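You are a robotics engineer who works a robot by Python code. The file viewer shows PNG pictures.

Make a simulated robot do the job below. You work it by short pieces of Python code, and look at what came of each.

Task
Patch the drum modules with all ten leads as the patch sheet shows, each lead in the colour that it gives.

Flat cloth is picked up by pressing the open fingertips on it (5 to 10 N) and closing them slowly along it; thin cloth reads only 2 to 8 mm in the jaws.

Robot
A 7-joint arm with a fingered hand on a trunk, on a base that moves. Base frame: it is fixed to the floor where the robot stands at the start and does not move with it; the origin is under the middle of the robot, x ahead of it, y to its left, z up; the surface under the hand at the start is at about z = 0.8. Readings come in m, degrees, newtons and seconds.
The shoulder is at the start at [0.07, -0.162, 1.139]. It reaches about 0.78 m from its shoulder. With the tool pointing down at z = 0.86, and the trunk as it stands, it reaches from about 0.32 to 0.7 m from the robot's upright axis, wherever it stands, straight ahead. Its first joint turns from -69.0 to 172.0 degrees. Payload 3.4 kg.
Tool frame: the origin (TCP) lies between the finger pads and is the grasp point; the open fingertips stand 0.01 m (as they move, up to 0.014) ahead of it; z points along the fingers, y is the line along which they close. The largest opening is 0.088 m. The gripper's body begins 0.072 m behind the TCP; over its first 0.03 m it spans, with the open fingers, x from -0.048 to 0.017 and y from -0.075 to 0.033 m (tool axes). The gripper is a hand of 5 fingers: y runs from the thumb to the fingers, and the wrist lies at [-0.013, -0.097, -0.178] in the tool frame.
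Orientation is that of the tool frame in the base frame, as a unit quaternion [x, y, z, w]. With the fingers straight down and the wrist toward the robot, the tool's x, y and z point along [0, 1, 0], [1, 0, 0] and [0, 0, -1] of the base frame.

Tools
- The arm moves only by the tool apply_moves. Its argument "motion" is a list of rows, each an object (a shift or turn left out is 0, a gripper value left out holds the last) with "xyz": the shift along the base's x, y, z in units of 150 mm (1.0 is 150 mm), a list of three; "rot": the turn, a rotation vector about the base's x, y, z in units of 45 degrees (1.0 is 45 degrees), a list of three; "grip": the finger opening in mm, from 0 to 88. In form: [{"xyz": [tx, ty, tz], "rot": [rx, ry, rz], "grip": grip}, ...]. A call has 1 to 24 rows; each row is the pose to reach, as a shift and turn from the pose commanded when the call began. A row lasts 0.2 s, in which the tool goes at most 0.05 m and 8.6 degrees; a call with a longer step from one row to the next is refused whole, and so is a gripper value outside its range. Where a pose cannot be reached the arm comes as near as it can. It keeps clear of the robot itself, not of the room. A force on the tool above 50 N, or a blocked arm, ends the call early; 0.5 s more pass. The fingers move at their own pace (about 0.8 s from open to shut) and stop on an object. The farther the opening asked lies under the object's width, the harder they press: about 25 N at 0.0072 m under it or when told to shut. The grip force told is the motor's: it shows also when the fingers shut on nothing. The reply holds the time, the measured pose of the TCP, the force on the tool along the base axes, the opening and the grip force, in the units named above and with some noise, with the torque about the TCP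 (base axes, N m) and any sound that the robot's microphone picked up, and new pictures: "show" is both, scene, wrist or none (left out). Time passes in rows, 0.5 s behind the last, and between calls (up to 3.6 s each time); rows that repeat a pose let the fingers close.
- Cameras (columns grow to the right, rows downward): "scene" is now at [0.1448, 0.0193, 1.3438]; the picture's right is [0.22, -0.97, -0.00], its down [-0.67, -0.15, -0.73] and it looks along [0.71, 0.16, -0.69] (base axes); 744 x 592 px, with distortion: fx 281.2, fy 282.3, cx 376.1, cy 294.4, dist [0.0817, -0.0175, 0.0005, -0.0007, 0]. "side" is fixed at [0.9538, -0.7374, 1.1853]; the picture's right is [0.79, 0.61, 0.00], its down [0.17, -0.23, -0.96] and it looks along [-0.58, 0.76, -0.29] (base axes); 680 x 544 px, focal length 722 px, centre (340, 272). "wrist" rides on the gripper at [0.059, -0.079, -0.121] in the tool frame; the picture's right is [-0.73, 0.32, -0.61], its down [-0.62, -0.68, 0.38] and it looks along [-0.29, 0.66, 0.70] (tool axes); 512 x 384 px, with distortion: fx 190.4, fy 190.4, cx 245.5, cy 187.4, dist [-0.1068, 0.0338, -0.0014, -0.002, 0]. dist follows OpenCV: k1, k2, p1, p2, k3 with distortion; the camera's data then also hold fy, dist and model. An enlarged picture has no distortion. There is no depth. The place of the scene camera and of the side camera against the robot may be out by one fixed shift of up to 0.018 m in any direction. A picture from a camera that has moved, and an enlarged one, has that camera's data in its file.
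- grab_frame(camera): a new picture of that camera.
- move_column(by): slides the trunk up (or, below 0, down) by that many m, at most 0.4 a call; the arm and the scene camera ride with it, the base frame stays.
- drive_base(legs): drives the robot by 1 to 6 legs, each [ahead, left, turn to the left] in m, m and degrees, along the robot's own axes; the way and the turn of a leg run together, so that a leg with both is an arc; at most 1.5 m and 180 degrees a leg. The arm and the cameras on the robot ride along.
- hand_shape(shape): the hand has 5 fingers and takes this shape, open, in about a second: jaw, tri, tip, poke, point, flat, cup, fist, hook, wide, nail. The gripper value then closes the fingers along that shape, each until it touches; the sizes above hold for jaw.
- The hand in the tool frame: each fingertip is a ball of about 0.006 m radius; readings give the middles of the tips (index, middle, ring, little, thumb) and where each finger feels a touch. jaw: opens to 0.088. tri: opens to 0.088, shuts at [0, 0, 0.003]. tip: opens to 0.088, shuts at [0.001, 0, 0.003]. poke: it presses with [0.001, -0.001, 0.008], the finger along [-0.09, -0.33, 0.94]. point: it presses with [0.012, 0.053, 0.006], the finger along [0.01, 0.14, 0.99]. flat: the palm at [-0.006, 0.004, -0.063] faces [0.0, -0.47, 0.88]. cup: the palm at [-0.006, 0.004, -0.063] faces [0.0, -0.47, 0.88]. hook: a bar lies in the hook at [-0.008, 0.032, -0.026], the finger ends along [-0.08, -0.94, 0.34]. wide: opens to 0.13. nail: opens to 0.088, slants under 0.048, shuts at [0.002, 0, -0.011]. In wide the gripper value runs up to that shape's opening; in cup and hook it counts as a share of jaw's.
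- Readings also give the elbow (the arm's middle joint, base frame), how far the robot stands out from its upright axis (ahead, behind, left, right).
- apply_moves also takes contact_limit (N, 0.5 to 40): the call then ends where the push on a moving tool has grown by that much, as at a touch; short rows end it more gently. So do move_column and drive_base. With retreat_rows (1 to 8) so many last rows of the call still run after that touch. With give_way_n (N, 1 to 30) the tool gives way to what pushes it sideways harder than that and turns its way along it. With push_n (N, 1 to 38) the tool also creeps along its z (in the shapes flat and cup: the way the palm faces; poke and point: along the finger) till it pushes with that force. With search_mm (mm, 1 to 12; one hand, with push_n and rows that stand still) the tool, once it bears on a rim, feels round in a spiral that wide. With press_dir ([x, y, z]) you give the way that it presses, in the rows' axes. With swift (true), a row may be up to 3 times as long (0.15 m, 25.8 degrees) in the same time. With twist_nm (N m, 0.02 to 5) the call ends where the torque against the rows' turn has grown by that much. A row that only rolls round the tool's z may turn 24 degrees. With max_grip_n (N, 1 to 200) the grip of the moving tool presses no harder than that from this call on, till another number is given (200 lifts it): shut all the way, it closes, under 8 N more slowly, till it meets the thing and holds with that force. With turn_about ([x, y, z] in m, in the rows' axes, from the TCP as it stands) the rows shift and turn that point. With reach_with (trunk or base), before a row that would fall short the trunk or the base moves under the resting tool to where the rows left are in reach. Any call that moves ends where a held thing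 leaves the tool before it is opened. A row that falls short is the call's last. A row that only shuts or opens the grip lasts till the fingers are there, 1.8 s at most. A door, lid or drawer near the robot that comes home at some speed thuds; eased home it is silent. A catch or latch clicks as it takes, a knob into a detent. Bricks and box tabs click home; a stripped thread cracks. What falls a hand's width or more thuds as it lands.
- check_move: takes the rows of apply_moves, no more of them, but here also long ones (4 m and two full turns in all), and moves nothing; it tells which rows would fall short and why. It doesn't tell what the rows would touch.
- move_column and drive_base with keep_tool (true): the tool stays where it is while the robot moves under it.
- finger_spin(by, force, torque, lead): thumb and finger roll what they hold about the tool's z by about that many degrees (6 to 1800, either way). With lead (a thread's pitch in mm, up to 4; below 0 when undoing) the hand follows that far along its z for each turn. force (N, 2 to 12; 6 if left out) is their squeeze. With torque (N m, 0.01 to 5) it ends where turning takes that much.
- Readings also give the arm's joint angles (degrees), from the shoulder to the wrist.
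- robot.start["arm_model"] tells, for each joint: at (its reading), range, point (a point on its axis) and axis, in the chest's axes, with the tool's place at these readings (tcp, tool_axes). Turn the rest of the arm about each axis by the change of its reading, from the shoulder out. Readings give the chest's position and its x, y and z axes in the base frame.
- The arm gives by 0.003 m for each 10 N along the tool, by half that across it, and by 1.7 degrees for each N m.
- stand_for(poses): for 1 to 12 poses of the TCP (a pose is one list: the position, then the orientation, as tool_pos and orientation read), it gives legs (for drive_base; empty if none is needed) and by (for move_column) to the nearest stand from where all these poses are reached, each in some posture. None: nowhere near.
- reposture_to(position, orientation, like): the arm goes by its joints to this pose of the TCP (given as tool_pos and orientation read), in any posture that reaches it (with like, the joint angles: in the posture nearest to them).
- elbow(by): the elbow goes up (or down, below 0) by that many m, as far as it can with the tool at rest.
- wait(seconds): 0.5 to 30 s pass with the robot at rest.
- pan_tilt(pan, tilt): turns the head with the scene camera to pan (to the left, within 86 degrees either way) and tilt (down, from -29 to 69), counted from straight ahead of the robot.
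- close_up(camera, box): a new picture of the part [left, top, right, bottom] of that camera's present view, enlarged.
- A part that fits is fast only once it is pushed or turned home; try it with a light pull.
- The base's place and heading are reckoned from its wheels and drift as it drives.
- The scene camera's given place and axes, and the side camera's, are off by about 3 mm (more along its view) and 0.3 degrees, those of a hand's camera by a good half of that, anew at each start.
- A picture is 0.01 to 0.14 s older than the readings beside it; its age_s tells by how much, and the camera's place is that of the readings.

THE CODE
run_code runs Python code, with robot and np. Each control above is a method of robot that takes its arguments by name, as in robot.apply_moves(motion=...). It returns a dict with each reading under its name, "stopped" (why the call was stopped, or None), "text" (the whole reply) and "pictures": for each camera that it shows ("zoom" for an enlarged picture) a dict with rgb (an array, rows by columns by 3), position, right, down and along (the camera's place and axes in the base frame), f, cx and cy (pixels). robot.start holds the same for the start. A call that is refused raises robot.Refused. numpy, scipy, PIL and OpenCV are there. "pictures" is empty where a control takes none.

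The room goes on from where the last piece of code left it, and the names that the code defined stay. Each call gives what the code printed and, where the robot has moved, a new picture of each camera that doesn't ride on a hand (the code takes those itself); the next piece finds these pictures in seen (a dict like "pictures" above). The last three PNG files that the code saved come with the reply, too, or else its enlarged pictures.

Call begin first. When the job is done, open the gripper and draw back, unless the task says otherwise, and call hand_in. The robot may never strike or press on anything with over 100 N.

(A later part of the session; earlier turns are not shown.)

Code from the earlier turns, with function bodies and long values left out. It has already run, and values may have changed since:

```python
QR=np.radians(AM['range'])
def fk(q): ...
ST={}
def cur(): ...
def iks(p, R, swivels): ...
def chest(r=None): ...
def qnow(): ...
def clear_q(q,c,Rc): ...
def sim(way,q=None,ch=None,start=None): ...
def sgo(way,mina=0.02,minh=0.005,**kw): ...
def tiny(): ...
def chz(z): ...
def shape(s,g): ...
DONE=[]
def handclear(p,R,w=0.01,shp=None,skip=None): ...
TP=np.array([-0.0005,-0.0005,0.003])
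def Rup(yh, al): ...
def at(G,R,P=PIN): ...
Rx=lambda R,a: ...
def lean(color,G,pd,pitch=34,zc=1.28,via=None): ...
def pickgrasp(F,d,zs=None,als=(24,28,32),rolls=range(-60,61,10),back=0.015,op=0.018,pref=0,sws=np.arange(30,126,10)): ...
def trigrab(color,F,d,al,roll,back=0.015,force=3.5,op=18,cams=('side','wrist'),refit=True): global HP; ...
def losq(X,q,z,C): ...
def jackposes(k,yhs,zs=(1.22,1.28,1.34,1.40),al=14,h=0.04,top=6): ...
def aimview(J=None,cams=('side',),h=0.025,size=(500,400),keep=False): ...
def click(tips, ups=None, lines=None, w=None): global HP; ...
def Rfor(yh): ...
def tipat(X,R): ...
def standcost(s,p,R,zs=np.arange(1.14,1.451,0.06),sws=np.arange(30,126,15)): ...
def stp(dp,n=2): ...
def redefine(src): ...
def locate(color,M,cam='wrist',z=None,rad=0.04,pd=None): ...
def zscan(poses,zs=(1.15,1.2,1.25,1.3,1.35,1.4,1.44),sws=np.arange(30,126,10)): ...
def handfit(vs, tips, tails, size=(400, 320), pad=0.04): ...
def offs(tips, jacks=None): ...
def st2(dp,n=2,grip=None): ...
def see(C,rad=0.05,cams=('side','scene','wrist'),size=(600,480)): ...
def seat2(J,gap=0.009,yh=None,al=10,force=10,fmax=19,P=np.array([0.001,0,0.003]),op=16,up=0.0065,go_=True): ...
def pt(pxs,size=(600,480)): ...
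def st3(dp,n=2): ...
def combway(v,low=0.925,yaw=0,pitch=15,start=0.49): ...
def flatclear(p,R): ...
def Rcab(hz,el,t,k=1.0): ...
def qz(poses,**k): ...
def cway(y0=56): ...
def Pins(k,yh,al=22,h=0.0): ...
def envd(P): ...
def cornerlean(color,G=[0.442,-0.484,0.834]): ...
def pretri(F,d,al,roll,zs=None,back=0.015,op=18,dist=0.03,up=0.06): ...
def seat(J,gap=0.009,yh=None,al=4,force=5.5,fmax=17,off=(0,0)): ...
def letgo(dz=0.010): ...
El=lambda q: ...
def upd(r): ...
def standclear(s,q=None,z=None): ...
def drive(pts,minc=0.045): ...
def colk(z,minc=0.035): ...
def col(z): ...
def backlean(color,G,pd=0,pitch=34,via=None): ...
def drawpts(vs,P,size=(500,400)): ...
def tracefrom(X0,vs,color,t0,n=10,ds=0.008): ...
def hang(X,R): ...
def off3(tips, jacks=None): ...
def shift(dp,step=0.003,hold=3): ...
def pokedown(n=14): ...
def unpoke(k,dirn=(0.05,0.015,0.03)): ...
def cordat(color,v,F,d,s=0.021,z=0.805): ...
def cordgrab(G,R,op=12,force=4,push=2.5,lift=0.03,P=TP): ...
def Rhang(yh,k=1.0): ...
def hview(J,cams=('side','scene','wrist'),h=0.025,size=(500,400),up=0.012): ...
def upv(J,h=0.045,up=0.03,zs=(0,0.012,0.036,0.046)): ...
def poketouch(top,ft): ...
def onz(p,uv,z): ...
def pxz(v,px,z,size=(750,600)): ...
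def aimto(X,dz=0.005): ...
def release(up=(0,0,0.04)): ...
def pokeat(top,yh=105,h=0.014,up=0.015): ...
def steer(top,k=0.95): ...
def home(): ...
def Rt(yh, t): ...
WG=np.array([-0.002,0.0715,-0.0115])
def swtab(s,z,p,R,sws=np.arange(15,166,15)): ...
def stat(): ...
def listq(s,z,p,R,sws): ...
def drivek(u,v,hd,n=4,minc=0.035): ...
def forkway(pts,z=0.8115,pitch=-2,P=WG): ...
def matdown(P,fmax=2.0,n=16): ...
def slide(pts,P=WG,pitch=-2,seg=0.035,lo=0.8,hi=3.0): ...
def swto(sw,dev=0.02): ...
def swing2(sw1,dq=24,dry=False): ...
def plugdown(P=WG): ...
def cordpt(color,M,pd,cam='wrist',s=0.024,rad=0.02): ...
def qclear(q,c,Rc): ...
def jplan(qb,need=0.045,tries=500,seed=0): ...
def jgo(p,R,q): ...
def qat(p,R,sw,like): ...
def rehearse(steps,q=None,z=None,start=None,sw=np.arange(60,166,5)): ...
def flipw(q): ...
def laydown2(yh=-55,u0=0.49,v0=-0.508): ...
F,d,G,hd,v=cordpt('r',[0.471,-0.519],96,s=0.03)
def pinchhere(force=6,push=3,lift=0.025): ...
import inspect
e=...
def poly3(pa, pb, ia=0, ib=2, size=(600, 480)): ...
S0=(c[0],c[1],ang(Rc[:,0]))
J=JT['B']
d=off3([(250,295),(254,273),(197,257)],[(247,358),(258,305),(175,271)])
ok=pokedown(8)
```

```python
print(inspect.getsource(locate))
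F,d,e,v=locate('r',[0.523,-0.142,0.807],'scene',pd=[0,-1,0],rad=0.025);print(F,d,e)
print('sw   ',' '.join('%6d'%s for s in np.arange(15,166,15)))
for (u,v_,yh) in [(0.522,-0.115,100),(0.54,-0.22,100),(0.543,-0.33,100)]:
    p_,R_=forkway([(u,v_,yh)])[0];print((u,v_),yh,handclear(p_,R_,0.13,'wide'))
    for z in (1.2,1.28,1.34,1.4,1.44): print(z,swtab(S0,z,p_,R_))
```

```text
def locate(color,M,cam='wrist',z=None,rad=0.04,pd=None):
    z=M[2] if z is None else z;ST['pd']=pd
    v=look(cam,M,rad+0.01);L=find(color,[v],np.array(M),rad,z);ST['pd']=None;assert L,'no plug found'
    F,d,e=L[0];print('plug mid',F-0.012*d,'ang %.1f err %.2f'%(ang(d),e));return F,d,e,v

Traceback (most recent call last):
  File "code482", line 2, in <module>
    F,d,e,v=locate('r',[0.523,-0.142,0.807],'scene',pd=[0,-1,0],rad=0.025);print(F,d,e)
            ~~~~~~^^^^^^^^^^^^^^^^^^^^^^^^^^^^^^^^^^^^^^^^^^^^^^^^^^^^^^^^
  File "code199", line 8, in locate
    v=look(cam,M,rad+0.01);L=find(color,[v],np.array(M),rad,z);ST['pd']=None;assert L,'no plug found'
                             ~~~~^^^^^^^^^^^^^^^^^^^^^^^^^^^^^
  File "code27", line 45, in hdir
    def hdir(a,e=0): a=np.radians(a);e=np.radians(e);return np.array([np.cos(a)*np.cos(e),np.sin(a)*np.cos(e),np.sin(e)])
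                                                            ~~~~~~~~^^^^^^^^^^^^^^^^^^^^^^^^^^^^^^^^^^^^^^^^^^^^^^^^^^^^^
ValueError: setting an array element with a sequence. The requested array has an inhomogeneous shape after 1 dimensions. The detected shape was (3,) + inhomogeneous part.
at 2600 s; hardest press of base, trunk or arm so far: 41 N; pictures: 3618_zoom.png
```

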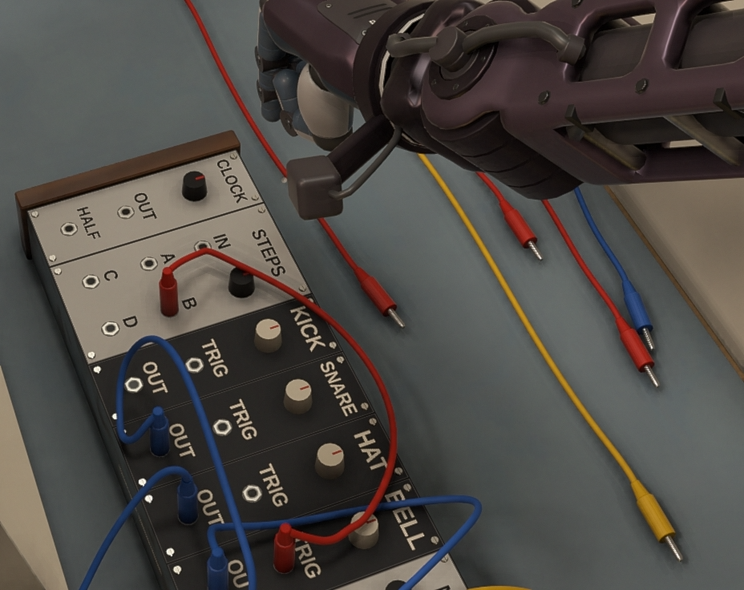

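```python
F,d,e,v=locate('r',[0.523,-0.142,0.807],'scene',pd=-85,rad=0.025);print(F,d,e);tiny()
print('sw   ',' '.join('%6d'%s for s in np.arange(15,166,15)))
for (u,v_,yh) in [(0.522,-0.115,100),(0.54,-0.22,100),(0.543,-0.33,100)]:
    p_,R_=forkway([(u,v_,yh)])[0];print((u,v_),yh,handclear(p_,R_,0.13,'wide'))
    for z in (1.2,1.28,1.34,1.4,1.44): print(z,swtab(S0,z,p_,R_))
```

```text
plug mid [ 0.5241 -0.1404  0.807 ] ang -80.9 err 0.38
[ 0.526  -0.1523  0.807 ] [ 0.1582 -0.9874  0.    ] 0.3828315226807602
sw        15     30     45     60     75     90    105    120    135    150    165
(0.522, -0.115) 100 [(-11.3, 'mat', [0, 71, 3]), (34.0, 'case', [3, 54, -24]), (60.9, 'knob', [4, 47, -35])]
1.2  71/10  83/15 103/22 101/29  86/37  74/46  71/54  75/55  87/17   --     --  
1.28 113/26 110/31 108/35 106/35 104/35 103/35 102/35 103/35 103/35 105/21 107/ 0
1.34   --     --     --     --     --     --     --     --     --     --     --  
1.4   --     --     --     --     --     --     --     --     --     --     --  
1.44   --     --     --     --     --     --     --     --     --     --     --  
(0.54, -0.22) 100 [(-11.3, 'mat', [0, 71, 3]), (52.0, 'case', [3, 54, -24]), (70.4, 'M_O', [62, -86, -128])]
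1.2   --    91/ 6  88/15  83/24  57/32  37/24  26/14  26/ 0  35/33  54/31  82/13
1.28  99/14  94/20  90/27  86/35  83/42  63/39  51/39  48/44  53/62  67/31   --  
1.34  99/25  95/31  92/37  89/44  86/47  84/47  82/47  78/47  81/26  84/47  86/21
1.4  97/17  96/17  94/17  93/17  92/17  91/17  91/17  90/17  91/17  91/17  92/17
1.44   --     --     --     --     --     --     --     --     --     --     --  
(0.543, -0.33) 100 [(-11.3, 'mat', [0, 71, 3]), (54.8, 'cheek', [8, -22, -62]), (55.0, 'case', [3, 54, -24])]
1.2   --     --    89/ 9  84/20  74/16  44/ 6  22/ 5  11/ 5   9/10  19/27  38/35
1.28 101/ 4  96/12  91/21  86/31  82/24  64/17  40/11  25/ 7  20/ 3  26/ 3  41/41
1.34 101/15  97/22  93/30  88/36  84/31  80/27  60/24  46/24  40/27  43/40  55/48
1.4 100/26  96/33  93/40  90/44  86/40  84/38  81/38  79/40  74/46  75/49  81/49
1.44  97/30  95/30  93/30  91/30  89/30  87/30  86/30  85/30  84/26  84/30  85/30
at 2600 s; hardest press of base, trunk or arm so far: 41 N; pictures: t.png
```

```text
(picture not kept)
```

```python
pf=forkway([(0.524,-0.11,100)],z=0.90)[0]
listq(S0,1.29,*pf,[45,60,75,90,105])
rehearse([1.34,1.29])
c1,Rc=chz(1.29)
for sw in (60,75,90):
  for _,q,E in iks(Rc.T@(pf[0]-c1),Rc.T@pf[1],[sw]):
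    if (np.minimum(q-QR[:,0],QR[:,1]-q).min()<0.15): continue
    print(sw,np.degrees(q).round())
    rehearse([forkway([(0.522,-0.115,100)]),forkway([(0.54,-0.22,100),(0.543,-0.33,100)])],q=q,z=1.29,start=pf,sw=np.arange(40,130,5))
```

```text
sw 45 [6, 46, 20, 65, 51, -58, -20] arm 0.103 self 0.156 marg 23
  sw 45 [6, 46, 20, 65, -129, 58, 160] arm 0.103 self 0.156 marg 11
  sw 60 [3, 53, 9, 65, 60, -51, -13] arm 0.100 self 0.169 marg 30
  sw 60 [3, 53, 9, 65, -120, 51, 167] arm 0.100 self 0.169 marg 5
  sw 75 [3, 61, -4, 65, 68, -43, -8] arm 0.089 self 0.180 marg 38
  sw 75 [3, 61, -4, 65, -112, 43, 172] arm 0.089 self 0.180 marg 0
  sw 90 [6, 68, -20, 65, 77, -35, -4] arm 0.078 self 0.189 marg 46
  sw 105 [19, 74, -45, 65, 88, -26, -2] arm 0.075 self 0.194 marg 52
trunk 1.34 [ 46.  79. -84.  82. -11. -16. 115.] sw 116
trunk 1.29 [  79.   84. -112.   89.    5.  -17.  102.] sw 116
60 [  3.  53.   9.  65.  59. -51. -13.]
  sim {'q': array([ 12.,  45.,   5.,  44.,  63., -40., -32.]), 'arm': 0.09, 'hand': 0.032, 'marg': 34, 'err': 0.0, 'jump': 9, 'sw': 54} 
  plan {'ok': True, 'cost': 0.4, 'arm': 0.102, 'hand': 0.032, 'self': 0.15, 'marg': 32, 'jump': 9, 'q0': array([  5.,  51.,   6.,  60.,  60., -47., -17.]), 'q1': array([ 12.,  45.,   4.,  44.,  64., -40., -31.])}
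  sim {'q': array([-45.,  37.,  28.,  93.,  59., -32., -13.]), 'arm': 0.07, 'hand': 0.036, 'marg': 21, 'err': 0.0, 'jump': 10, 'sw': 86} 
  plan {'ok': True, 'cost': 1.1, 'arm': 0.083, 'hand': 0.037, 'self': 0.092, 'marg': 25, 'jump': 13, 'q0': array([ -0.,  43.,  14.,  57.,  59., -43., -26.]), 'q1': array([-41.,  31.,  34.,  93.,  58., -39., -21.])}
75 [  2.  61.  -3.  65.  68. -43.  -8.]
  sim {'q': array([ 12.,  49.,  -7.,  44.,  72., -35., -28.]), 'arm': 0.09, 'hand': 0.032, 'marg': 40, 'err': 0.0, 'jump': 9, 'sw': 66} 
  plan {'ok': True, 'cost': 0.4, 'arm': 0.101, 'hand': 0.032, 'self': 0.153, 'marg': 32, 'jump': 9, 'q0': array([  5.,  56.,  -2.,  60.,  66., -42., -14.]), 'q1': array([ 12.,  47.,  -1.,  44.,  68., -38., -30.])}
  sim {'q': array([-52.,  48.,  19.,  93.,  55., -21.,   3.]), 'arm': 0.046, 'hand': 0.036, 'marg': 14, 'err': 0.0, 'jump': 10, 'sw': 103} 
  plan {'ok': True, 'cost': 1.3, 'arm': 0.081, 'hand': 0.037, 'self': 0.099, 'marg': 23, 'jump': 13, 'q0': array([ -1.,  50.,   1.,  57.,  67., -36., -21.]), 'q1': array([-43.,  34.,  31.,  93.,  59., -36., -17.])}
90 [  6.  68. -19.  65.  77. -35.  -4.]
  sim {'q': array([ 14.,  53., -20.,  44.,  82., -30., -26.]), 'arm': 0.09, 'hand': 0.032, 'marg': 42, 'err': 0.0, 'jump': 10, 'sw': 79} 
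  plan {'ok': True, 'cost': 0.4, 'arm': 0.092, 'hand': 0.032, 'self': 0.161, 'marg': 32, 'jump': 10, 'q0': array([  7.,  63., -18.,  60.,  76., -34., -10.]), 'q1': array([ 13.,  52., -16.,  44.,  79., -32., -27.])}
  sim {'q': array([-55.,  55.,  14.,  93.,  45., -14.,  21.]), 'arm': 0.034, 'hand': 0.036, 'marg': 11, 'err': 0.0, 'jump': 11, 'sw': 114} 
  plan {'ok': True, 'cost': 1.7, 'arm': 0.077, 'hand': 0.037, 'self': 0.106, 'marg': 21, 'jump': 15, 'q0': array([ -1.,  54.,  -8.,  57.,  73., -31., -18.]), 'q1': array([-45.,  37.,  28.,  93.,  59., -32., -14.])}
at 2600 s; hardest press of base, trunk or arm so far: 41 N; pictures: none, as the robot has not moved
```

```python
p,R=ST['cmd'];sgo([(p+[0.02,0.02,0.01],R)],step=0.012,quiet=True)
colk(1.33);stat()
pf=forkway([(0.524,-0.11,100)],z=0.93)[0];q=qat(*pf,60,[3,53,9,65,59,-51,-13]);path=jplan(q);c,Rc=chest();qa=qnow()
for qb in path:
    print([ (c+Rc@fk(qa+(qb-qa)*t)[0]).round(3).tolist() for t in (0.25,0.5,0.75,1)]);qa=qb
```

```text
z 1.326 sw 120 clear [0.077 0.147] [68, 80, -105, 77, -11, -10, 119] [ 0.477 -0.119  0.998]
[[0.455, -0.072, 1.025], [0.463, -0.069, 1.01], [0.492, -0.11, 0.965], [0.535, -0.181, 0.921]]
at 2604 s; hardest press of base, trunk or arm so far: 41 N; pictures: scene, side
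```

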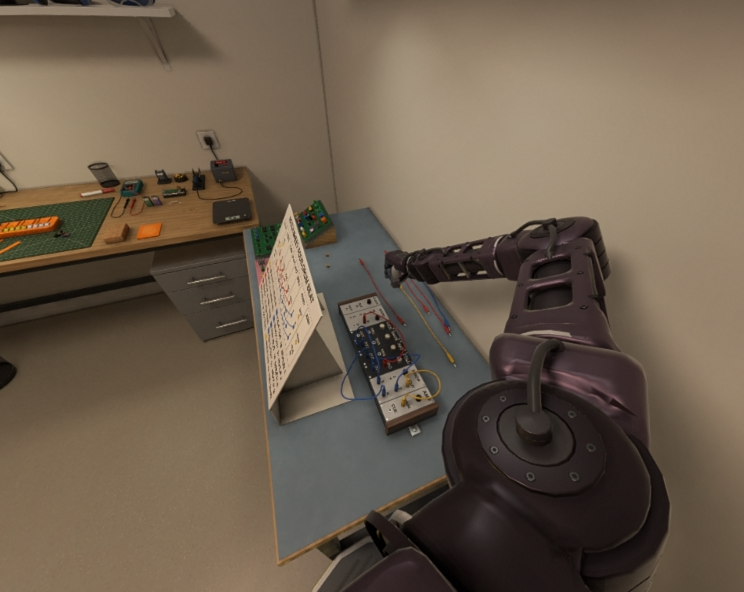

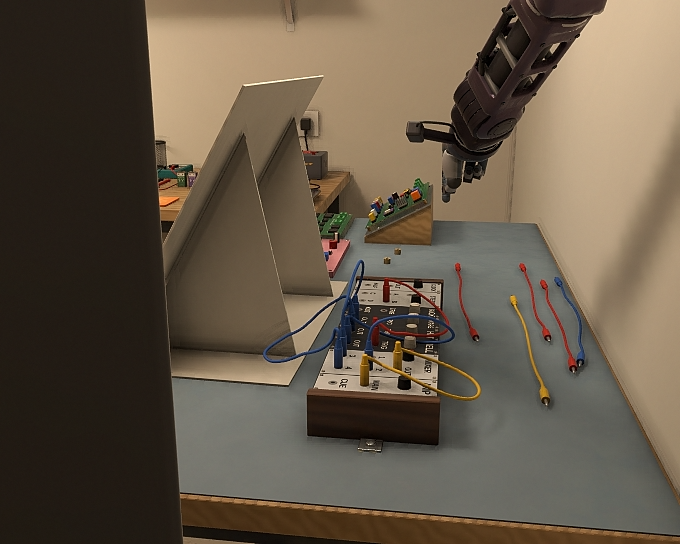

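```python
jgo(*pf,q);colk(1.285);shape('wide',130)
hd=-81;Gf=F-0.040*d;print(Gf)
sgo(forkway([(Gf[0],Gf[1],99)],z=0.826),step=0.012,hold=2,minh=0.0);stat()
print(np.array(ST['r']['fingertips']).round(4));see([Gf[0],Gf[1]-0.01,0.812],0.04,cams=('side','wrist'),size=(750,600))
```

```text
[[4, 53, 8, 64, 59, -50, -14]]
z 1.326 sw 61 clear [0.089 0.1  ] [3, 53, 8, 65, 60, -50, -14] [ 0.535 -0.181  0.92 ]
[ 0.5197 -0.1128  0.807 ]
t=2615 tcp [ 0.5291 -0.1845  0.8177] F [ 0.6 -0.3  0.2] w 0.1287 g 0.0 elb [ 0.507 -0.518  1.084] q [8, 46, 5, 52, 59, -42, -22] 
z 1.287 sw 56 clear [0.098 0.036] [8, 46, 5, 52, 59, -42, -22] [ 0.529 -0.185  0.818]
[[ 0.0049  0.0709 -0.0115]
 [-0.0092  0.0708 -0.0106]
 [-0.0219  0.071  -0.015 ]
 [-0.0384  0.0663 -0.0333]
 [ 0.0005 -0.0707 -0.0134]]
at 2615 s; hardest press of base, trunk or arm so far: 41 N; pictures: scene, side, a.png
```

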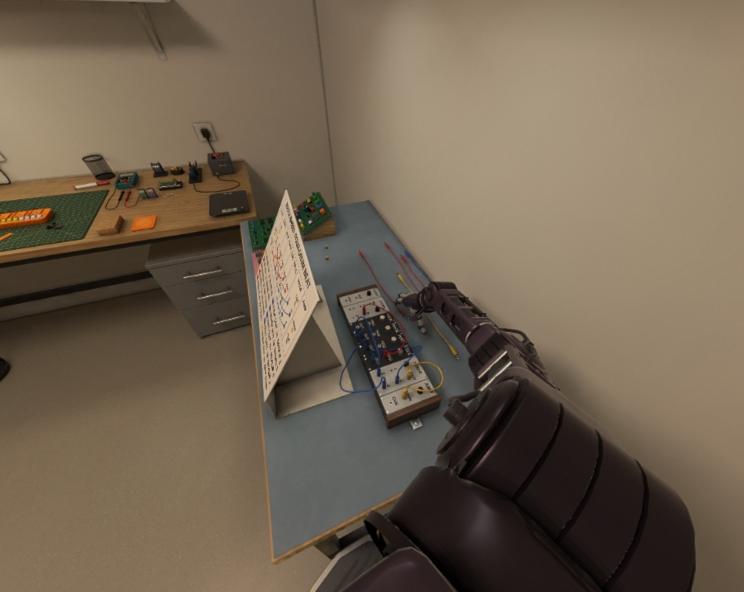

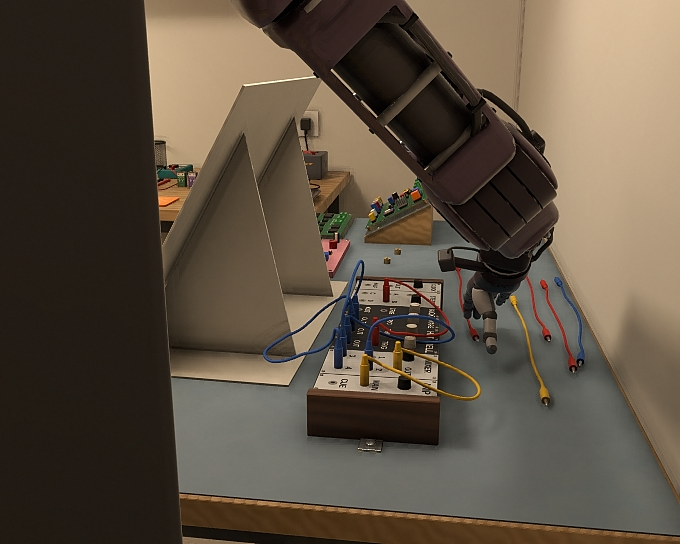

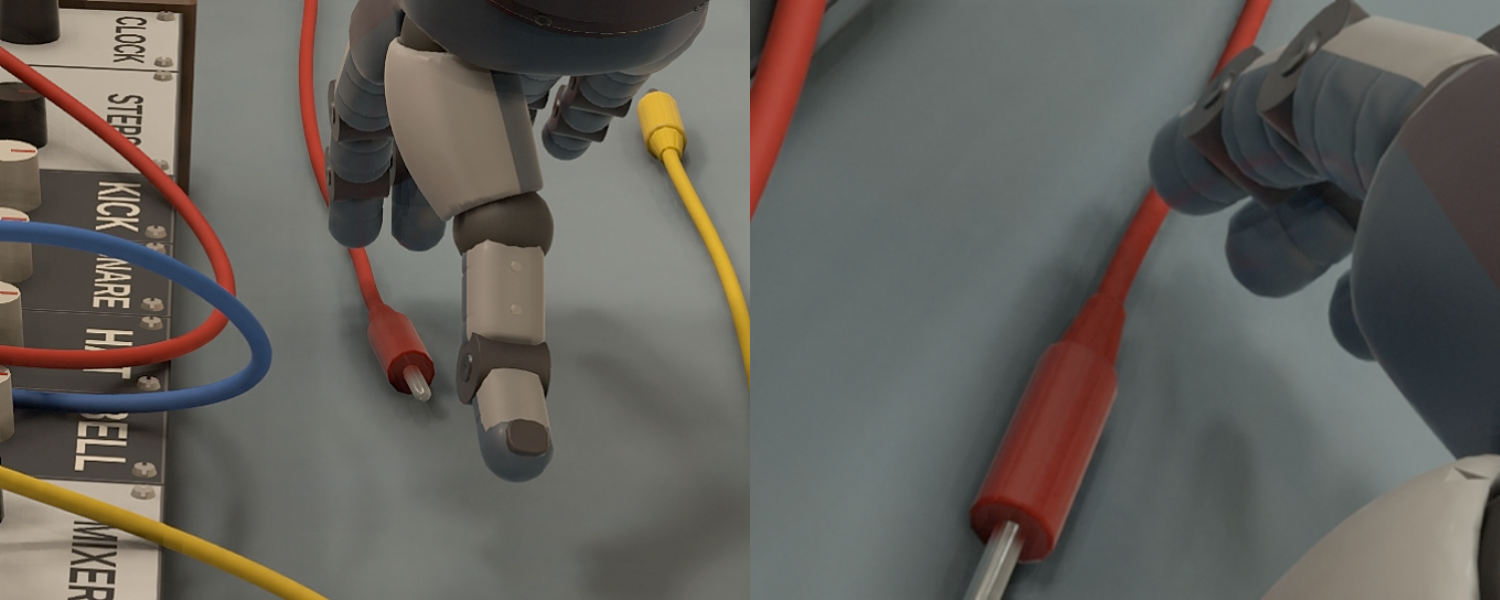

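```python
sz=(750,600)
a_,_=pt([(354,221),(1191,172)],sz);b_,_=pt([(417,223),(1276,250)],sz);t_,_=pt([(374,305),(1108,297)],sz);print(a_,b_,(a_+b_)/2,t_)
print(pxz(ST['vs'][1],(1150-750,212),0.805),cur()[0]+cur()[1]@WG)
```

```text
[ 0.5138 -0.118   0.8275] [ 0.5277 -0.1132  0.8262] [ 0.5207 -0.1156  0.8269] [ 0.5189 -0.1232  0.8105]
[ 0.5182 -0.1011  0.805 ] [ 0.5199 -0.1132  0.8266]
at 2615 s; hardest press of base, trunk or arm so far: 41 N; pictures: none, as the robot has not moved
```

```python
shift([-0.002,0.006,0],step=0.003,hold=1);matdown(WG)
slide([(0.525,-0.15,101),(0.533,-0.19,101)],WG)
p_,R_=cur();see(p_+R_@WG+[0,-0.02,0],0.045,cams=('side','wrist'),size=(750,600))
```

```text
down [ 0.5191 -0.1065  0.8093] [ 0.3 -1.7  3.8] [False, True, False, False, False]
[ 0.524 -0.14   0.809] [-0.3  0.7  4.7]  | [ 0.525 -0.149  0.811] [0.7 1.2 3.4]  | [ 0.531 -0.184  0.81 ] [ 0.4 -0.4  2.2]  | [ 0.533 -0.19   0.809] [ 0.3 -0.1  0.6]  | z 1.287 sw 68 clear [0.079 0.041] [-14, 46, 14, 68, 63, -39, -20] [ 0.544 -0.261  0.8  ]
at 2629 s; hardest press of base, trunk or arm so far: 41 N; pictures: scene, side, a.png
```

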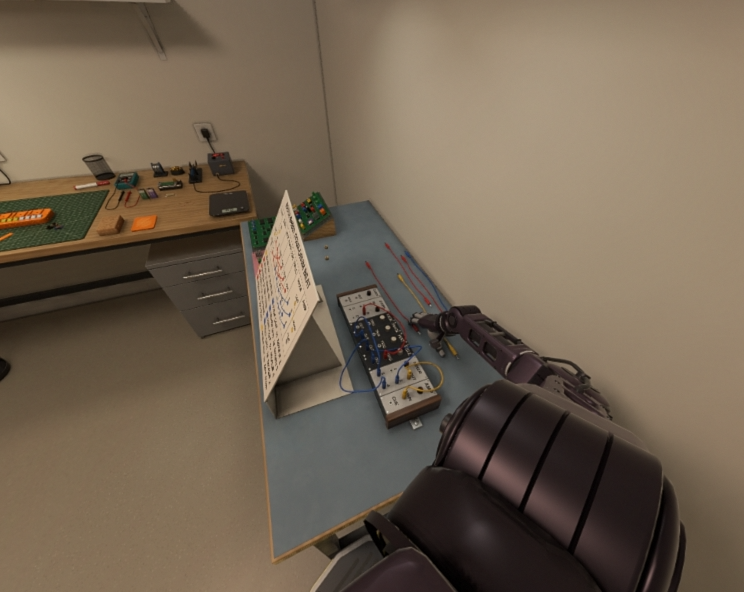

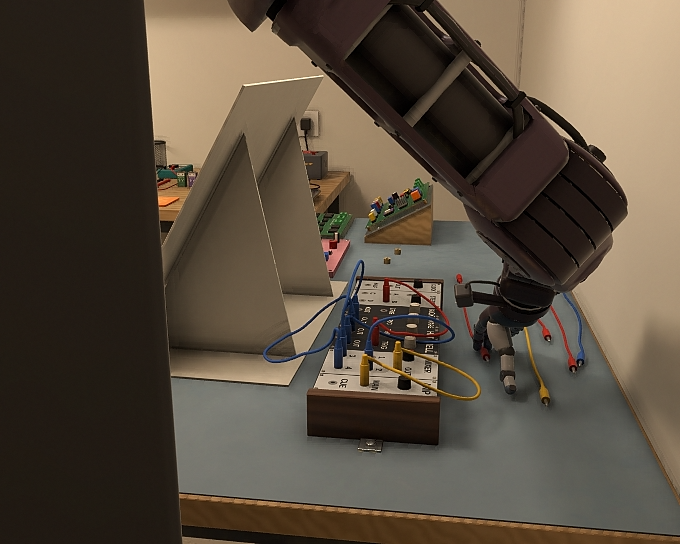

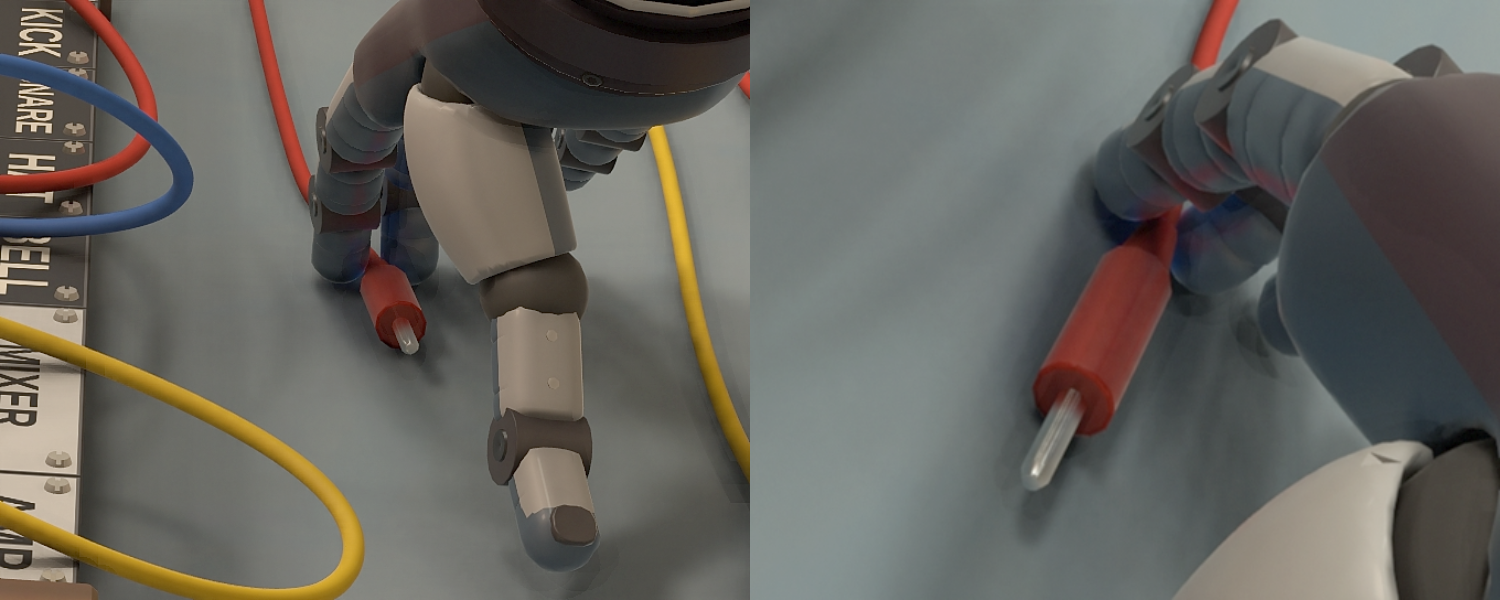

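```python
slide([(0.547,-0.245,100),(0.548,-0.275,96),(0.540,-0.335,95)],WG,lo=1.0)
p_,R_=cur();see(p_+R_@WG+[0,-0.02,0],0.045,cams=('side','wrist'),size=(750,600))
```

```text
[ 0.54  -0.224  0.81 ] [-0.5  1.3  1.6]  | [ 0.546 -0.245  0.81 ] [ 0.1 -0.1  1.8]  | [ 0.547 -0.276  0.81 ] [-1.   0.1  0.7]  | [ 0.543 -0.309  0.81 ] [0.6 1.2 3.2]  | [ 0.539 -0.334  0.81 ] [0.3 0.4 1.3]  | z 1.287 sw 80 clear [0.088 0.042] [-44, 32, 30, 97, 49, -36, -5] [ 0.543 -0.406  0.801]
at 2638 s; hardest press of base, trunk or arm so far: 41 N; pictures: scene, side, a.png
```

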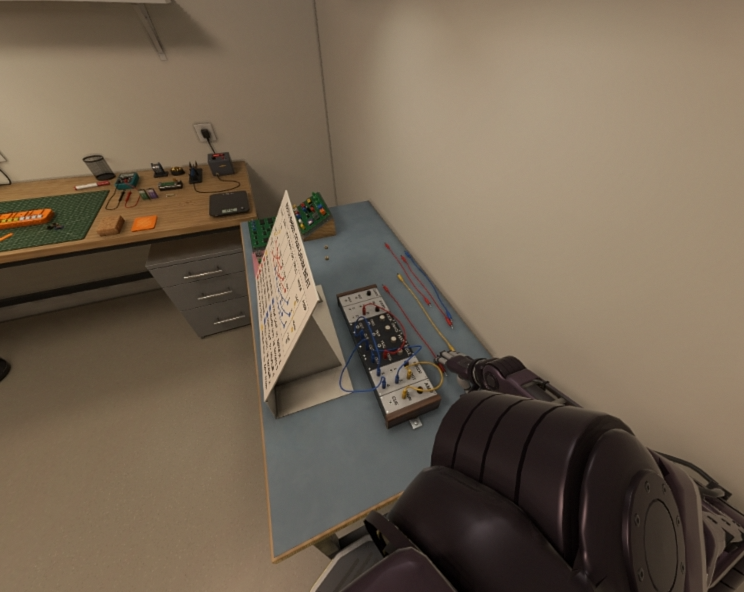

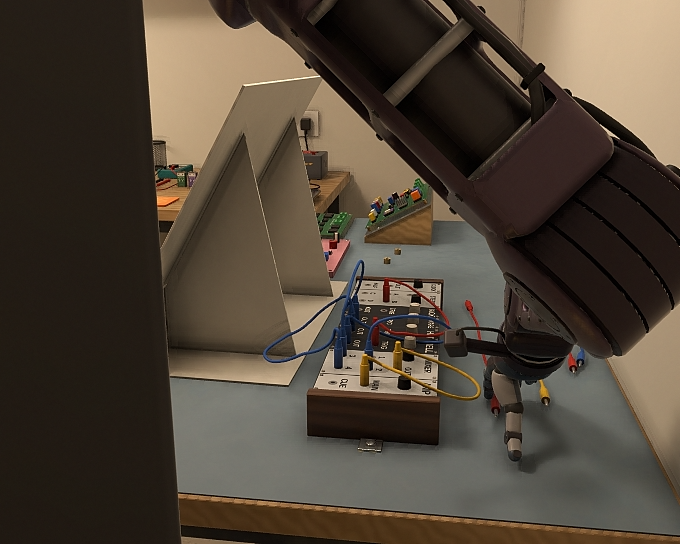

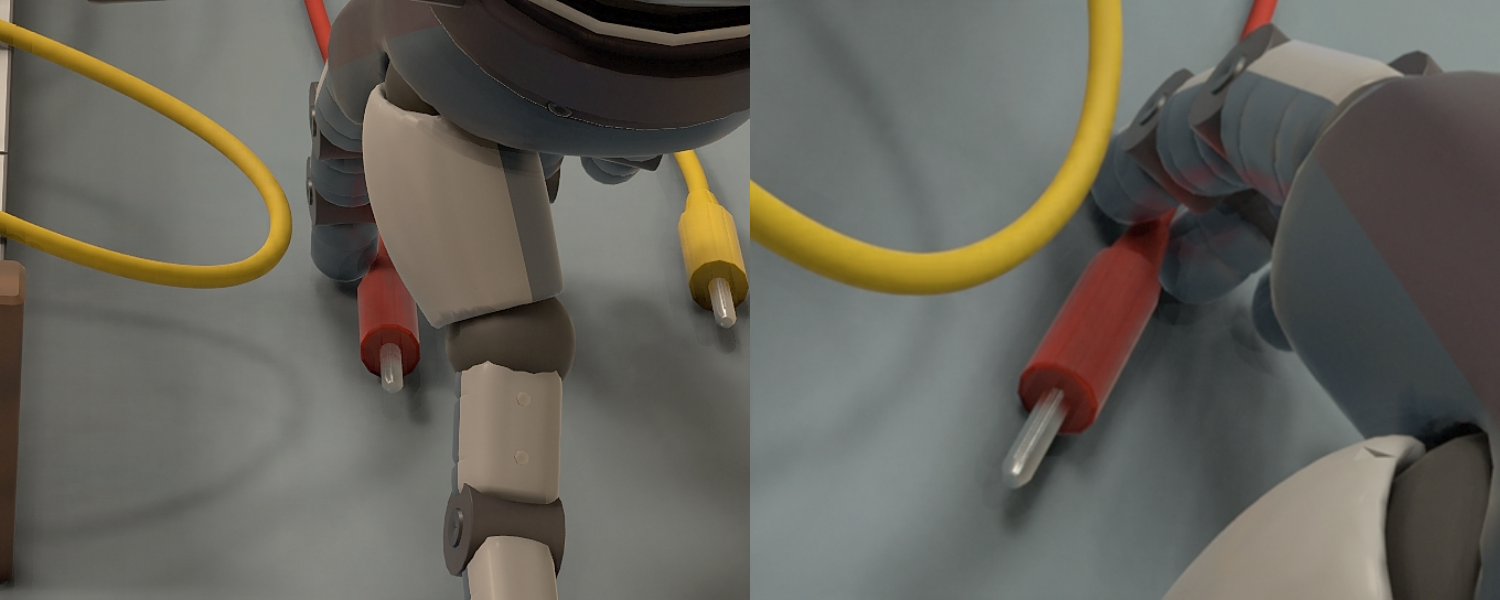

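```python
shift([0,0.006,0.002],hold=1);p,R=ST['cmd'];sgo([(p+[0.004,0.004,0.03],R),(p+[0.012,0.05,0.13],R)],step=0.012,quiet=True,minh=-0.01);shape('tri',12);stat()
G=np.array([0.541,-0.302]);pa=at([*G,0.90],Rup(163,0),TP)
carry=[at([0.541,-0.31,0.86],Rup(158,0),TP),at([0.553,-0.35,0.895],Rup(135,0),TP),at([0.55,-0.44,0.895],Rup(130,0),TP)]
carry2=[at([0.53,-0.40,0.975],Rup(125,0),TP),at([0.45,-0.27,0.975],Rup(105,0),TP),at([0.425,-0.25,0.93],Rup(105,0),TP)]
for z in (1.22,1.26):
  c1,Rc=chz(z)
  for sw in (105,125):
    for _,q,E in iks(Rc.T@(pa[0]-c1),Rc.T@pa[1],[sw]):
      if (np.minimum(q-QR[:,0],QR[:,1]-q).min()<0.15): continue
      print(z,sw,np.degrees(q).round())
      s1=sim([at([*G,0.807],Rup(163,0),TP)],q=q,ch=chz(z),start=pa);print('   ',s1)
      s2=sim(carry,q=np.radians(s1['q']),ch=chz(z),start=at([*G,0.807],Rup(163,0),TP));print('   ',s2)
      print('   ',sim(carry2,q=np.radians(s2['q']),ch=chz(z),start=carry[-1]))
```

```text
z 1.288 sw 75 clear [0.05  0.084] [-49, 44, 46, 109, 56, -54, 5] [ 0.557 -0.351  0.931]
1.22 125 [  45.   96.  -84.   76.  152.  -53. -101.]
    {'q': array([  33.,   83.,  -83.,   61.,  164.,  -50., -116.]), 'arm': 0.015, 'hand': 0.031, 'marg': 0, 'err': 0.0, 'jump': 9, 'sw': 134}
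    {'q': array([  59.,  122., -114.,  113.,  163.,  -16.,  -98.]), 'arm': 0.015, 'hand': 0.048, 'marg': 0, 'err': 0.0, 'jump': 8, 'sw': 138}
    {'q': array([-35., 125., -23., 112., 164.,  17., -34.]), 'arm': 0.019, 'hand': 0.064, 'marg': 0, 'err': 0.0, 'jump': 11, 'sw': 156}
1.22 125 [ 45.  96. -84.  76. -28.  53.  79.]
    {'q': array([ 39.,  83., -91.,  61., -14.,  50.,  63.]), 'arm': 0.015, 'hand': 0.031, 'marg': 30, 'err': 0.0, 'jump': 5, 'sw': 136}
    {'q': array([  54.,  121., -112.,  113.,   -3.,   15.,   70.]), 'arm': 0.016, 'hand': 0.048, 'marg': 26, 'err': 0.0, 'jump': 8, 'sw': 142}
    {'q': array([-27., 115., -21., 112.,  19., -17., 102.]), 'arm': 0.021, 'hand': 0.064, 'marg': 20, 'err': 0.0, 'jump': 9, 'sw': 142}
1.26 105 [-37.  77.  14.  71. 129. -60. -93.]
    {'q': array([  -5.,   64.,  -12.,   51.,  121.,  -63., -103.]), 'arm': 0.015, 'hand': 0.031, 'marg': 18, 'err': 0.0, 'jump': 12, 'sw': 95}
    {'q': array([-66.,  39.,  52., 108.,  94., -49., -53.]), 'arm': 0.016, 'hand': 0.048, 'marg': 0, 'err': 0.0, 'jump': 18, 'sw': 90}
    {'q': array([-38.,  86.,  10., 108.,  47., -35.,  49.]), 'arm': 0.023, 'hand': 0.064, 'marg': 0, 'err': 0.0, 'jump': 18, 'sw': 107}
1.26 105 [-37.  77.  14.  71. -51.  60.  87.]
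    {'q': array([ -5.,  64., -12.,  51., -59.,  63.,  77.]), 'arm': 0.015, 'hand': 0.031, 'marg': 18, 'err': 0.0, 'jump': 12, 'sw': 95}
    {'q': array([-66.,  39.,  52., 108., -86.,  49., 127.]), 'arm': 0.016, 'hand': 0.048, 'marg': 0, 'err': 0.0, 'jump': 18, 'sw': 90}
    {'q': array([  -2.,   31.,   31.,  108., -143.,   81.,  172.]), 'arm': 0.025, 'hand': 0.064, 'marg': 0, 'err': 0.0364, 'jump': 20, 'sw': 30}
at 2645 s; hardest press of base, trunk or arm so far: 41 N; pictures: scene, side
```

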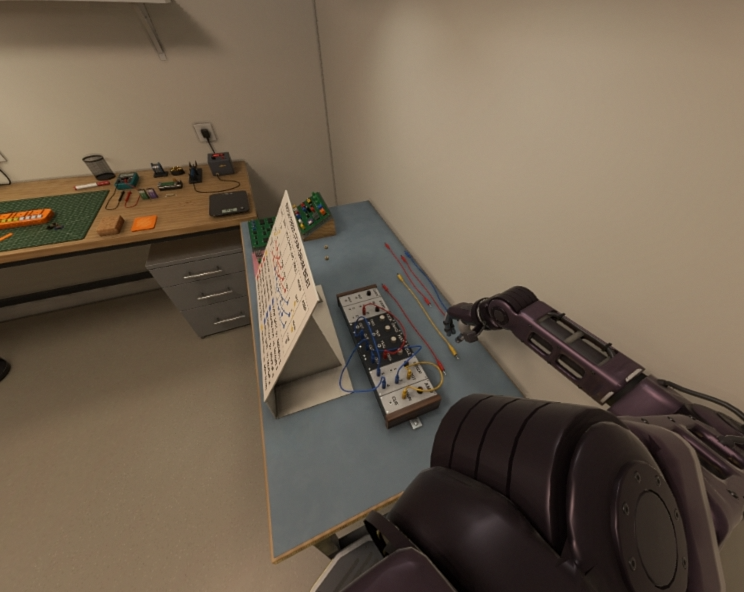

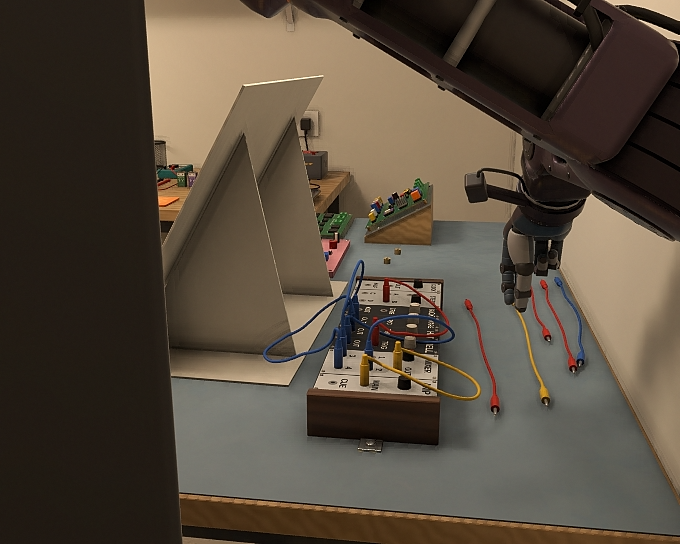

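```python
for yh in (155,163):
 for z in (1.26,1.29):
  for h in (0.807,0.86):
    print(yh,z,h);listq(S0,z,*at([*G,h],Rup(yh,0),TP),[100,115,130,145])
```

```text
155 1.26 0.807
  sw 100 [-11, 66, -11, 56, 125, -55, -97] arm 0.033 self 0.187 marg 26
  sw 100 [-11, 66, -11, 56, -55, 55, 83] arm 0.033 self 0.187 marg 26
  sw 115 [-5, 72, -30, 56, 142, -49, -103] arm 0.033 self 0.193 marg 21
  sw 115 [-5, 72, -30, 56, -38, 49, 77] arm 0.033 self 0.193 marg 31
  sw 130 [12, 77, -60, 56, 162, -46, -113] arm 0.033 self 0.196 marg 2
  sw 130 [12, 77, -60, 56, -18, 46, 67] arm 0.033 self 0.196 marg 35
  sw 145 [41, 78, -102, 56, 2, 45, 57] arm 0.034 self 0.197 marg 36
155 1.26 0.86
  sw 100 [-28, 71, 7, 68, 123, -55, -88] arm 0.031 self 0.190 marg 25
  sw 100 [-28, 71, 7, 68, -57, 55, 92] arm 0.031 self 0.190 marg 25
  sw 115 [-28, 78, -5, 68, 140, -48, -96] arm 0.030 self 0.199 marg 24
  sw 115 [-28, 78, -5, 68, -40, 48, 84] arm 0.030 self 0.199 marg 32
  sw 130 [-7, 86, -40, 68, 160, -44, -107] arm 0.031 self 0.203 marg 4
  sw 130 [-7, 86, -40, 68, -20, 44, 73] arm 0.031 self 0.203 marg 37
155 1.29 0.807
  sw 100 [-2, 62, -20, 47, 128, -56, -103] arm 0.035 self 0.180 marg 25
  sw 100 [-2, 62, -20, 47, -52, 56, 77] arm 0.035 self 0.180 marg 25
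  sw 115 [4, 67, -40, 47, 145, -51, -109] arm 0.035 self 0.185 marg 19
  sw 115 [4, 67, -40, 47, -35, 51, 71] arm 0.035 self 0.185 marg 29
  sw 130 [16, 70, -65, 47, 163, -48, -116] arm 0.035 self 0.188 marg 0
  sw 130 [16, 70, -65, 47, -17, 48, 64] arm 0.035 self 0.188 marg 32
  sw 145 [33, 71, -94, 47, 2, 48, 55] arm 0.036 self 0.189 marg 33
155 1.29 0.86
  sw 100 [-18, 68, -3, 62, 124, -55, -93] arm 0.032 self 0.190 marg 26
  sw 100 [-18, 68, -3, 62, -56, 55, 87] arm 0.032 self 0.190 marg 26
  sw 115 [-13, 75, -21, 62, 141, -49, -100] arm 0.032 self 0.197 marg 22
  sw 115 [-13, 75, -21, 62, -39, 49, 80] arm 0.032 self 0.197 marg 32
  sw 130 [8, 81, -55, 62, 161, -45, -110] arm 0.032 self 0.200 marg 3
  sw 130 [8, 81, -55, 62, -19, 45, 70] arm 0.032 self 0.200 marg 36
  sw 145 [55, 81, -115, 62, 2, 43, 58] arm 0.033 self 0.200 marg 31
163 1.26 0.807
  sw 100 [-3, 66, -18, 51, 126, -61, -105] arm 0.031 self 0.186 marg 19
  sw 100 [-3, 66, -18, 51, -54, 61, 75] arm 0.031 self 0.186 marg 19
  sw 115 [5, 71, -39, 51, 142, -56, -110] arm 0.031 self 0.191 marg 21
  sw 115 [5, 71, -39, 51, -38, 56, 70] arm 0.031 self 0.191 marg 24
  sw 130 [21, 75, -68, 51, 160, -53, -118] arm 0.032 self 0.194 marg 4
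  sw 130 [21, 75, -68, 51, -20, 53, 62] arm 0.032 self 0.194 marg 27
  sw 145 [43, 75, -104, 51, -1, 52, 54] arm 0.033 self 0.194 marg 29
163 1.26 0.86
  sw 100 [-19, 72, -1, 63, 125, -61, -96] arm 0.028 self 0.194 marg 19
  sw 100 [-19, 72, -1, 63, -55, 61, 84] arm 0.028 self 0.194 marg 19
  sw 115 [-15, 79, -19, 63, 141, -55, -103] arm 0.028 self 0.200 marg 23
  sw 115 [-15, 79, -19, 63, -39, 55, 77] arm 0.028 self 0.200 marg 25
  sw 130 [18, 84, -65, 63, 159, -51, -112] arm 0.029 self 0.202 marg 5
  sw 130 [18, 84, -65, 63, -21, 51, 68] arm 0.029 self 0.202 marg 30
  sw 145 [83, 82, -142, 63, -2, 49, 57] arm 0.030 self 0.202 marg 5
163 1.29 0.807
  sw 100 [6, 62, -27, 40, 128, -63, -111] arm 0.034 self 0.178 marg 18
  sw 100 [6, 62, -27, 40, -52, 63, 69] arm 0.034 self 0.178 marg 18
  sw 115 [12, 65, -47, 40, 144, -59, -116] arm 0.034 self 0.182 marg 19
  sw 115 [12, 65, -47, 40, -36, 59, 64] arm 0.034 self 0.182 marg 21
  sw 130 [22, 68, -71, 40, 161, -57, -122] arm 0.034 self 0.184 marg 2
  sw 130 [22, 68, -71, 40, -19, 57, 58] arm 0.034 self 0.184 marg 24
  sw 145 [35, 68, -96, 40, -1, 56, 52] arm 0.035 self 0.185 marg 25
163 1.29 0.86
  sw 100 [-10, 69, -11, 57, 125, -61, -101] arm 0.030 self 0.191 marg 19
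  sw 100 [-10, 69, -11, 57, -55, 61, 79] arm 0.030 self 0.191 marg 19
  sw 115 [-2, 75, -32, 57, 141, -56, -107] arm 0.030 self 0.196 marg 22
  sw 115 [-2, 75, -32, 57, -39, 56, 73] arm 0.030 self 0.196 marg 25
  sw 130 [20, 79, -67, 57, 159, -52, -115] arm 0.030 self 0.198 marg 4
  sw 130 [20, 79, -67, 57, -21, 52, 65] arm 0.030 self 0.198 marg 29
  sw 145 [55, 79, -115, 57, -2, 50, 55] arm 0.031 self 0.198 marg 30
at 2645 s; hardest press of base, trunk or arm so far: 41 N; pictures: none, as the robot has not moved
```

```python
pa=at([*G,0.88],Rup(158,0),TP);c1,Rc=chz(1.29)
q=min(iks(Rc.T@(pa[0]-c1),Rc.T@pa[1],[118]),key=lambda t:abs(t[1]-np.radians([-5,76,-30,60,-38,52,76])).sum())[1];print(np.degrees(q).round())
rehearse([[at([*G,0.807],Rup(158,0),TP)],[at([0.541,-0.31,0.86],Rup(152,0),TP),at([0.548,-0.33,0.89],Rup(135,0),TP)],1.35,[at([0.55,-0.38,0.895],Rup(130,0),TP)],1.42,[at([0.55,-0.44,0.895],Rup(130,0),TP)],carry2],q=q,z=1.29,start=pa)
pb=at([0.53,-0.28,0.95],Rup(150,0),TP);qb_=qat(*pb,110,[-5,76,-30,60,-38,52,76]);print(np.degrees(qb_).round(),qclear(qb_,*chest()))
```

```text
[-17.  79. -19.  65. -36.  50.  79.]
  sim {'q': array([  1.,  63., -26.,  45., -49.,  57.,  73.]), 'arm': 0.017, 'hand': 0.032, 'marg': 24, 'err': 0.0, 'jump': 8, 'sw': 103} 
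  plan {'ok': True, 'cost': 2.8, 'arm': 0.032, 'hand': 0.017, 'self': 0.181, 'marg': 24, 'jump': 12, 'q0': array([ -8.,  71., -23.,  56., -44.,  53.,  78.]), 'q1': array([  2.,  64., -28.,  45., -47.,  57.,  72.])}
  sim {'q': array([-66.,  74.,  28.,  84., -45.,  29., 104.]), 'arm': 0.019, 'hand': 0.049, 'marg': 0, 'err': 0.0, 'jump': 27, 'sw': 119} 
  plan {'ok': True, 'cost': 6.5, 'arm': 0.033, 'hand': 0.018, 'self': 0.156, 'marg': 24, 'jump': 22, 'q0': array([-14.,  63.,  -4.,  57., -60.,  57.,  85.]), 'q1': array([-42.,  55.,  32.,  84., -82.,  51., 120.])}
trunk 1.35 [-31.  53.  20.  73. -79.  47. 110.] sw 85
  sim {'q': array([-47.,  49.,  28.,  85., -81.,  41., 117.]), 'arm': 0.029, 'hand': 0.057, 'marg': 19, 'err': 0.0, 'jump': 8, 'sw': 92} 
  plan {'ok': True, 'cost': 1.5, 'arm': 0.042, 'hand': 0.029, 'self': 0.124, 'marg': 25, 'jump': 9, 'q0': array([-36.,  47.,  29.,  80., -87.,  50., 115.]), 'q1': array([-41.,  42.,  34.,  85., -90.,  49., 118.])}
trunk 1.42 [-33.  47.  14.  69. -73.  37. 101.] sw 93
  sim {'q': array([-46.,  42.,  20.,  78., -72.,  34.,  99.]), 'arm': 0.031, 'hand': 0.058, 'marg': 20, 'err': 0.0, 'jump': 7, 'sw': 100} 
  plan {'ok': True, 'cost': 1.2, 'arm': 0.045, 'hand': 0.031, 'self': 0.108, 'marg': 23, 'jump': 7, 'q0': array([-38.,  42.,  21.,  74., -78.,  40., 102.]), 'q1': array([-43.,  37.,  26.,  78., -81.,  41., 101.])}
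  sim {'q': array([  -6.,   31.,   16.,   82., -142.,   48.,  169.]), 'arm': 0.022, 'hand': 0.064, 'marg': 0, 'err': 0.0, 'jump': 22, 'sw': 44} 
  plan {'ok': True, 'cost': 20.4, 'arm': 0.036, 'hand': 0.039, 'self': 0.111, 'marg': 14, 'jump': 59, 'q0': array([-46.,  39.,  28.,  85., -85.,  40., 112.]), 'q1': array([ 12.,  67., -54.,  82.,  25., -20.,  60.])}
[-57.  81.  31.  77. -47.  48. 100.] 0.032399695967921846
at 2645 s; hardest press of base, trunk or arm so far: 41 N; pictures: none, as the robot has not moved
```

```python
pa=at([*G,0.86],Rup(158,0),TP);c1,Rc=chz(1.30)
q=min(iks(Rc.T@(pa[0]-c1),Rc.T@pa[1],[140]),key=lambda t:abs(t[1]-np.radians([45,79,-100,60,0,45,58])).sum())[1];print(np.degrees(q).round())
rehearse([[at([*G,0.807],Rup(158,0),TP)],[at([0.541,-0.315,0.85],Rup(152,0),TP)],1.36,[at([0.548,-0.345,0.89],Rup(138,0),TP)],1.43,[at([0.55,-0.44,0.895],Rup(132,0),TP)],[at([0.53,-0.40,0.965],Rup(128,0),TP),at([0.45,-0.27,0.975],Rup(113,0),TP),at([0.425,-0.25,0.93],Rup(113,0),TP)]],q=q,z=1.30,start=pa,sw=np.arange(115,166,5))
pb=at([0.535,-0.27,0.93],Rup(152,0),TP);listq(S0,1.30,*pb,[130,140])
```

```text
[ 36.  80. -92.  58.  -7.  46.  60.]
  sim {'q': array([ 30.,  68., -91.,  41.,  -0.,  52.,  54.]), 'arm': 0.017, 'hand': 0.032, 'marg': 29, 'err': 0.0, 'jump': 10, 'sw': 144} 
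  plan {'ok': True, 'cost': 2.3, 'arm': 0.034, 'hand': 0.017, 'self': 0.184, 'marg': 28, 'jump': 10, 'q0': array([ 30.,  74., -87.,  50.,  -6.,  48.,  58.]), 'q1': array([ 27.,  68., -84.,  40.,  -5.,  52.,  56.])}
  sim {'q': array([ 31.,  81., -91.,  63.,   1.,  39.,  58.]), 'arm': 0.019, 'hand': 0.046, 'marg': 36, 'err': 0.0, 'jump': 13, 'sw': 144} 
  plan {'ok': True, 'cost': 2.5, 'arm': 0.034, 'hand': 0.018, 'self': 0.194, 'marg': 36, 'jump': 12, 'q0': array([ 33.,  75., -94.,  53.,   2.,  45.,  55.]), 'q1': array([ 35.,  81., -96.,  63.,   3.,  40.,  57.])}
trunk 1.36 [ 22.  68. -84.  44.   2.  46.  54.] sw 144
  sim {'q': array([ 11.,  84., -78.,  72.,  23.,  28.,  46.]), 'arm': 0.021, 'hand': 0.054, 'marg': 43, 'err': 0.0, 'jump': 11, 'sw': 151} 
  plan {'ok': True, 'cost': 3.0, 'arm': 0.036, 'hand': 0.022, 'self': 0.196, 'marg': 46, 'jump': 16, 'q0': array([ 13.,  77., -76.,  60.,   7.,  35.,  54.]), 'q1': array([  6.,  83., -72.,  72.,  21.,  28.,  47.])}
trunk 1.43 [ 12.  69. -81.  51.  22.  35.  46.] sw 151
  sim {'q': array([-16.,  76., -64.,  74.,  56.,  30.,  12.]), 'arm': 0.025, 'hand': 0.055, 'marg': 50, 'err': 0.0, 'jump': 9, 'sw': 166} 
  plan {'ok': True, 'cost': 3.6, 'arm': 0.039, 'hand': 0.026, 'self': 0.191, 'marg': 47, 'jump': 12, 'q0': array([  3.,  72., -74.,  61.,  31.,  31.,  36.]), 'q1': array([-19.,  76., -60.,  74.,  54.,  29.,  13.])}
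  sim {'q': array([  47.,   69., -105.,   77.,  157.,    9.,  -61.]), 'arm': 0.037, 'hand': 0.064, 'marg': 0, 'err': 0.0, 'jump': 35, 'sw': 134} 
  plan {'ok': True, 'cost': 12.9, 'arm': 0.034, 'hand': 0.037, 'self': 0.184, 'marg': 0, 'jump': 29, 'q0': array([-17.,  81., -62.,  81.,  62.,  27.,   9.]), 'q1': array([ 19.,  67., -63.,  77.,  36., -11.,  46.])}
  sw 130 [68, 87, -113, 67, 161, -44, -101] arm 0.039 self 0.204 marg 2
  sw 130 [68, 87, -113, 67, -19, 44, 79] arm 0.039 self 0.204 marg 33
at 2645 s; hardest press of base, trunk or arm so far: 41 N; pictures: none, as the robot has not moved
```

```python
col(1.37);stat();c,Rc=chest()
pb=at([0.535,-0.302,0.86+c[2]-1.30],Rup(155,0),TP);q=qat(*pb,138,[36,80,-92,58,-7,46,60]);print(np.degrees(q).round(),qclear(q,c,Rc))
path=jplan(q);qa=qnow()
for qb in path:
    print([ ((c+Rc@fk(qa+(qb-qa)*t)[0]).round(3).tolist(),round(float(min(clear_q(qa+(qb-qa)*t,c,Rc))),3)) for t in (0.25,0.5,0.75,1)]);qa=qb
```

```text
z 1.368 sw 75 clear [0.049 0.083] [-49, 44, 46, 109, 56, -54, 5] [ 0.558 -0.351  1.013]
[ 31.  81. -85.  61.  -8.  42.  64.] 0.012967184971716107
[([0.467, -0.259, 0.961], 0.063), ([0.405, -0.215, 0.943], 0.074), ([0.419, -0.229, 0.93], 0.075), ([0.534, -0.302, 0.931], 0.024)]
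at 2647 s; hardest press of base, trunk or arm so far: 41 N; pictures: scene, side
```

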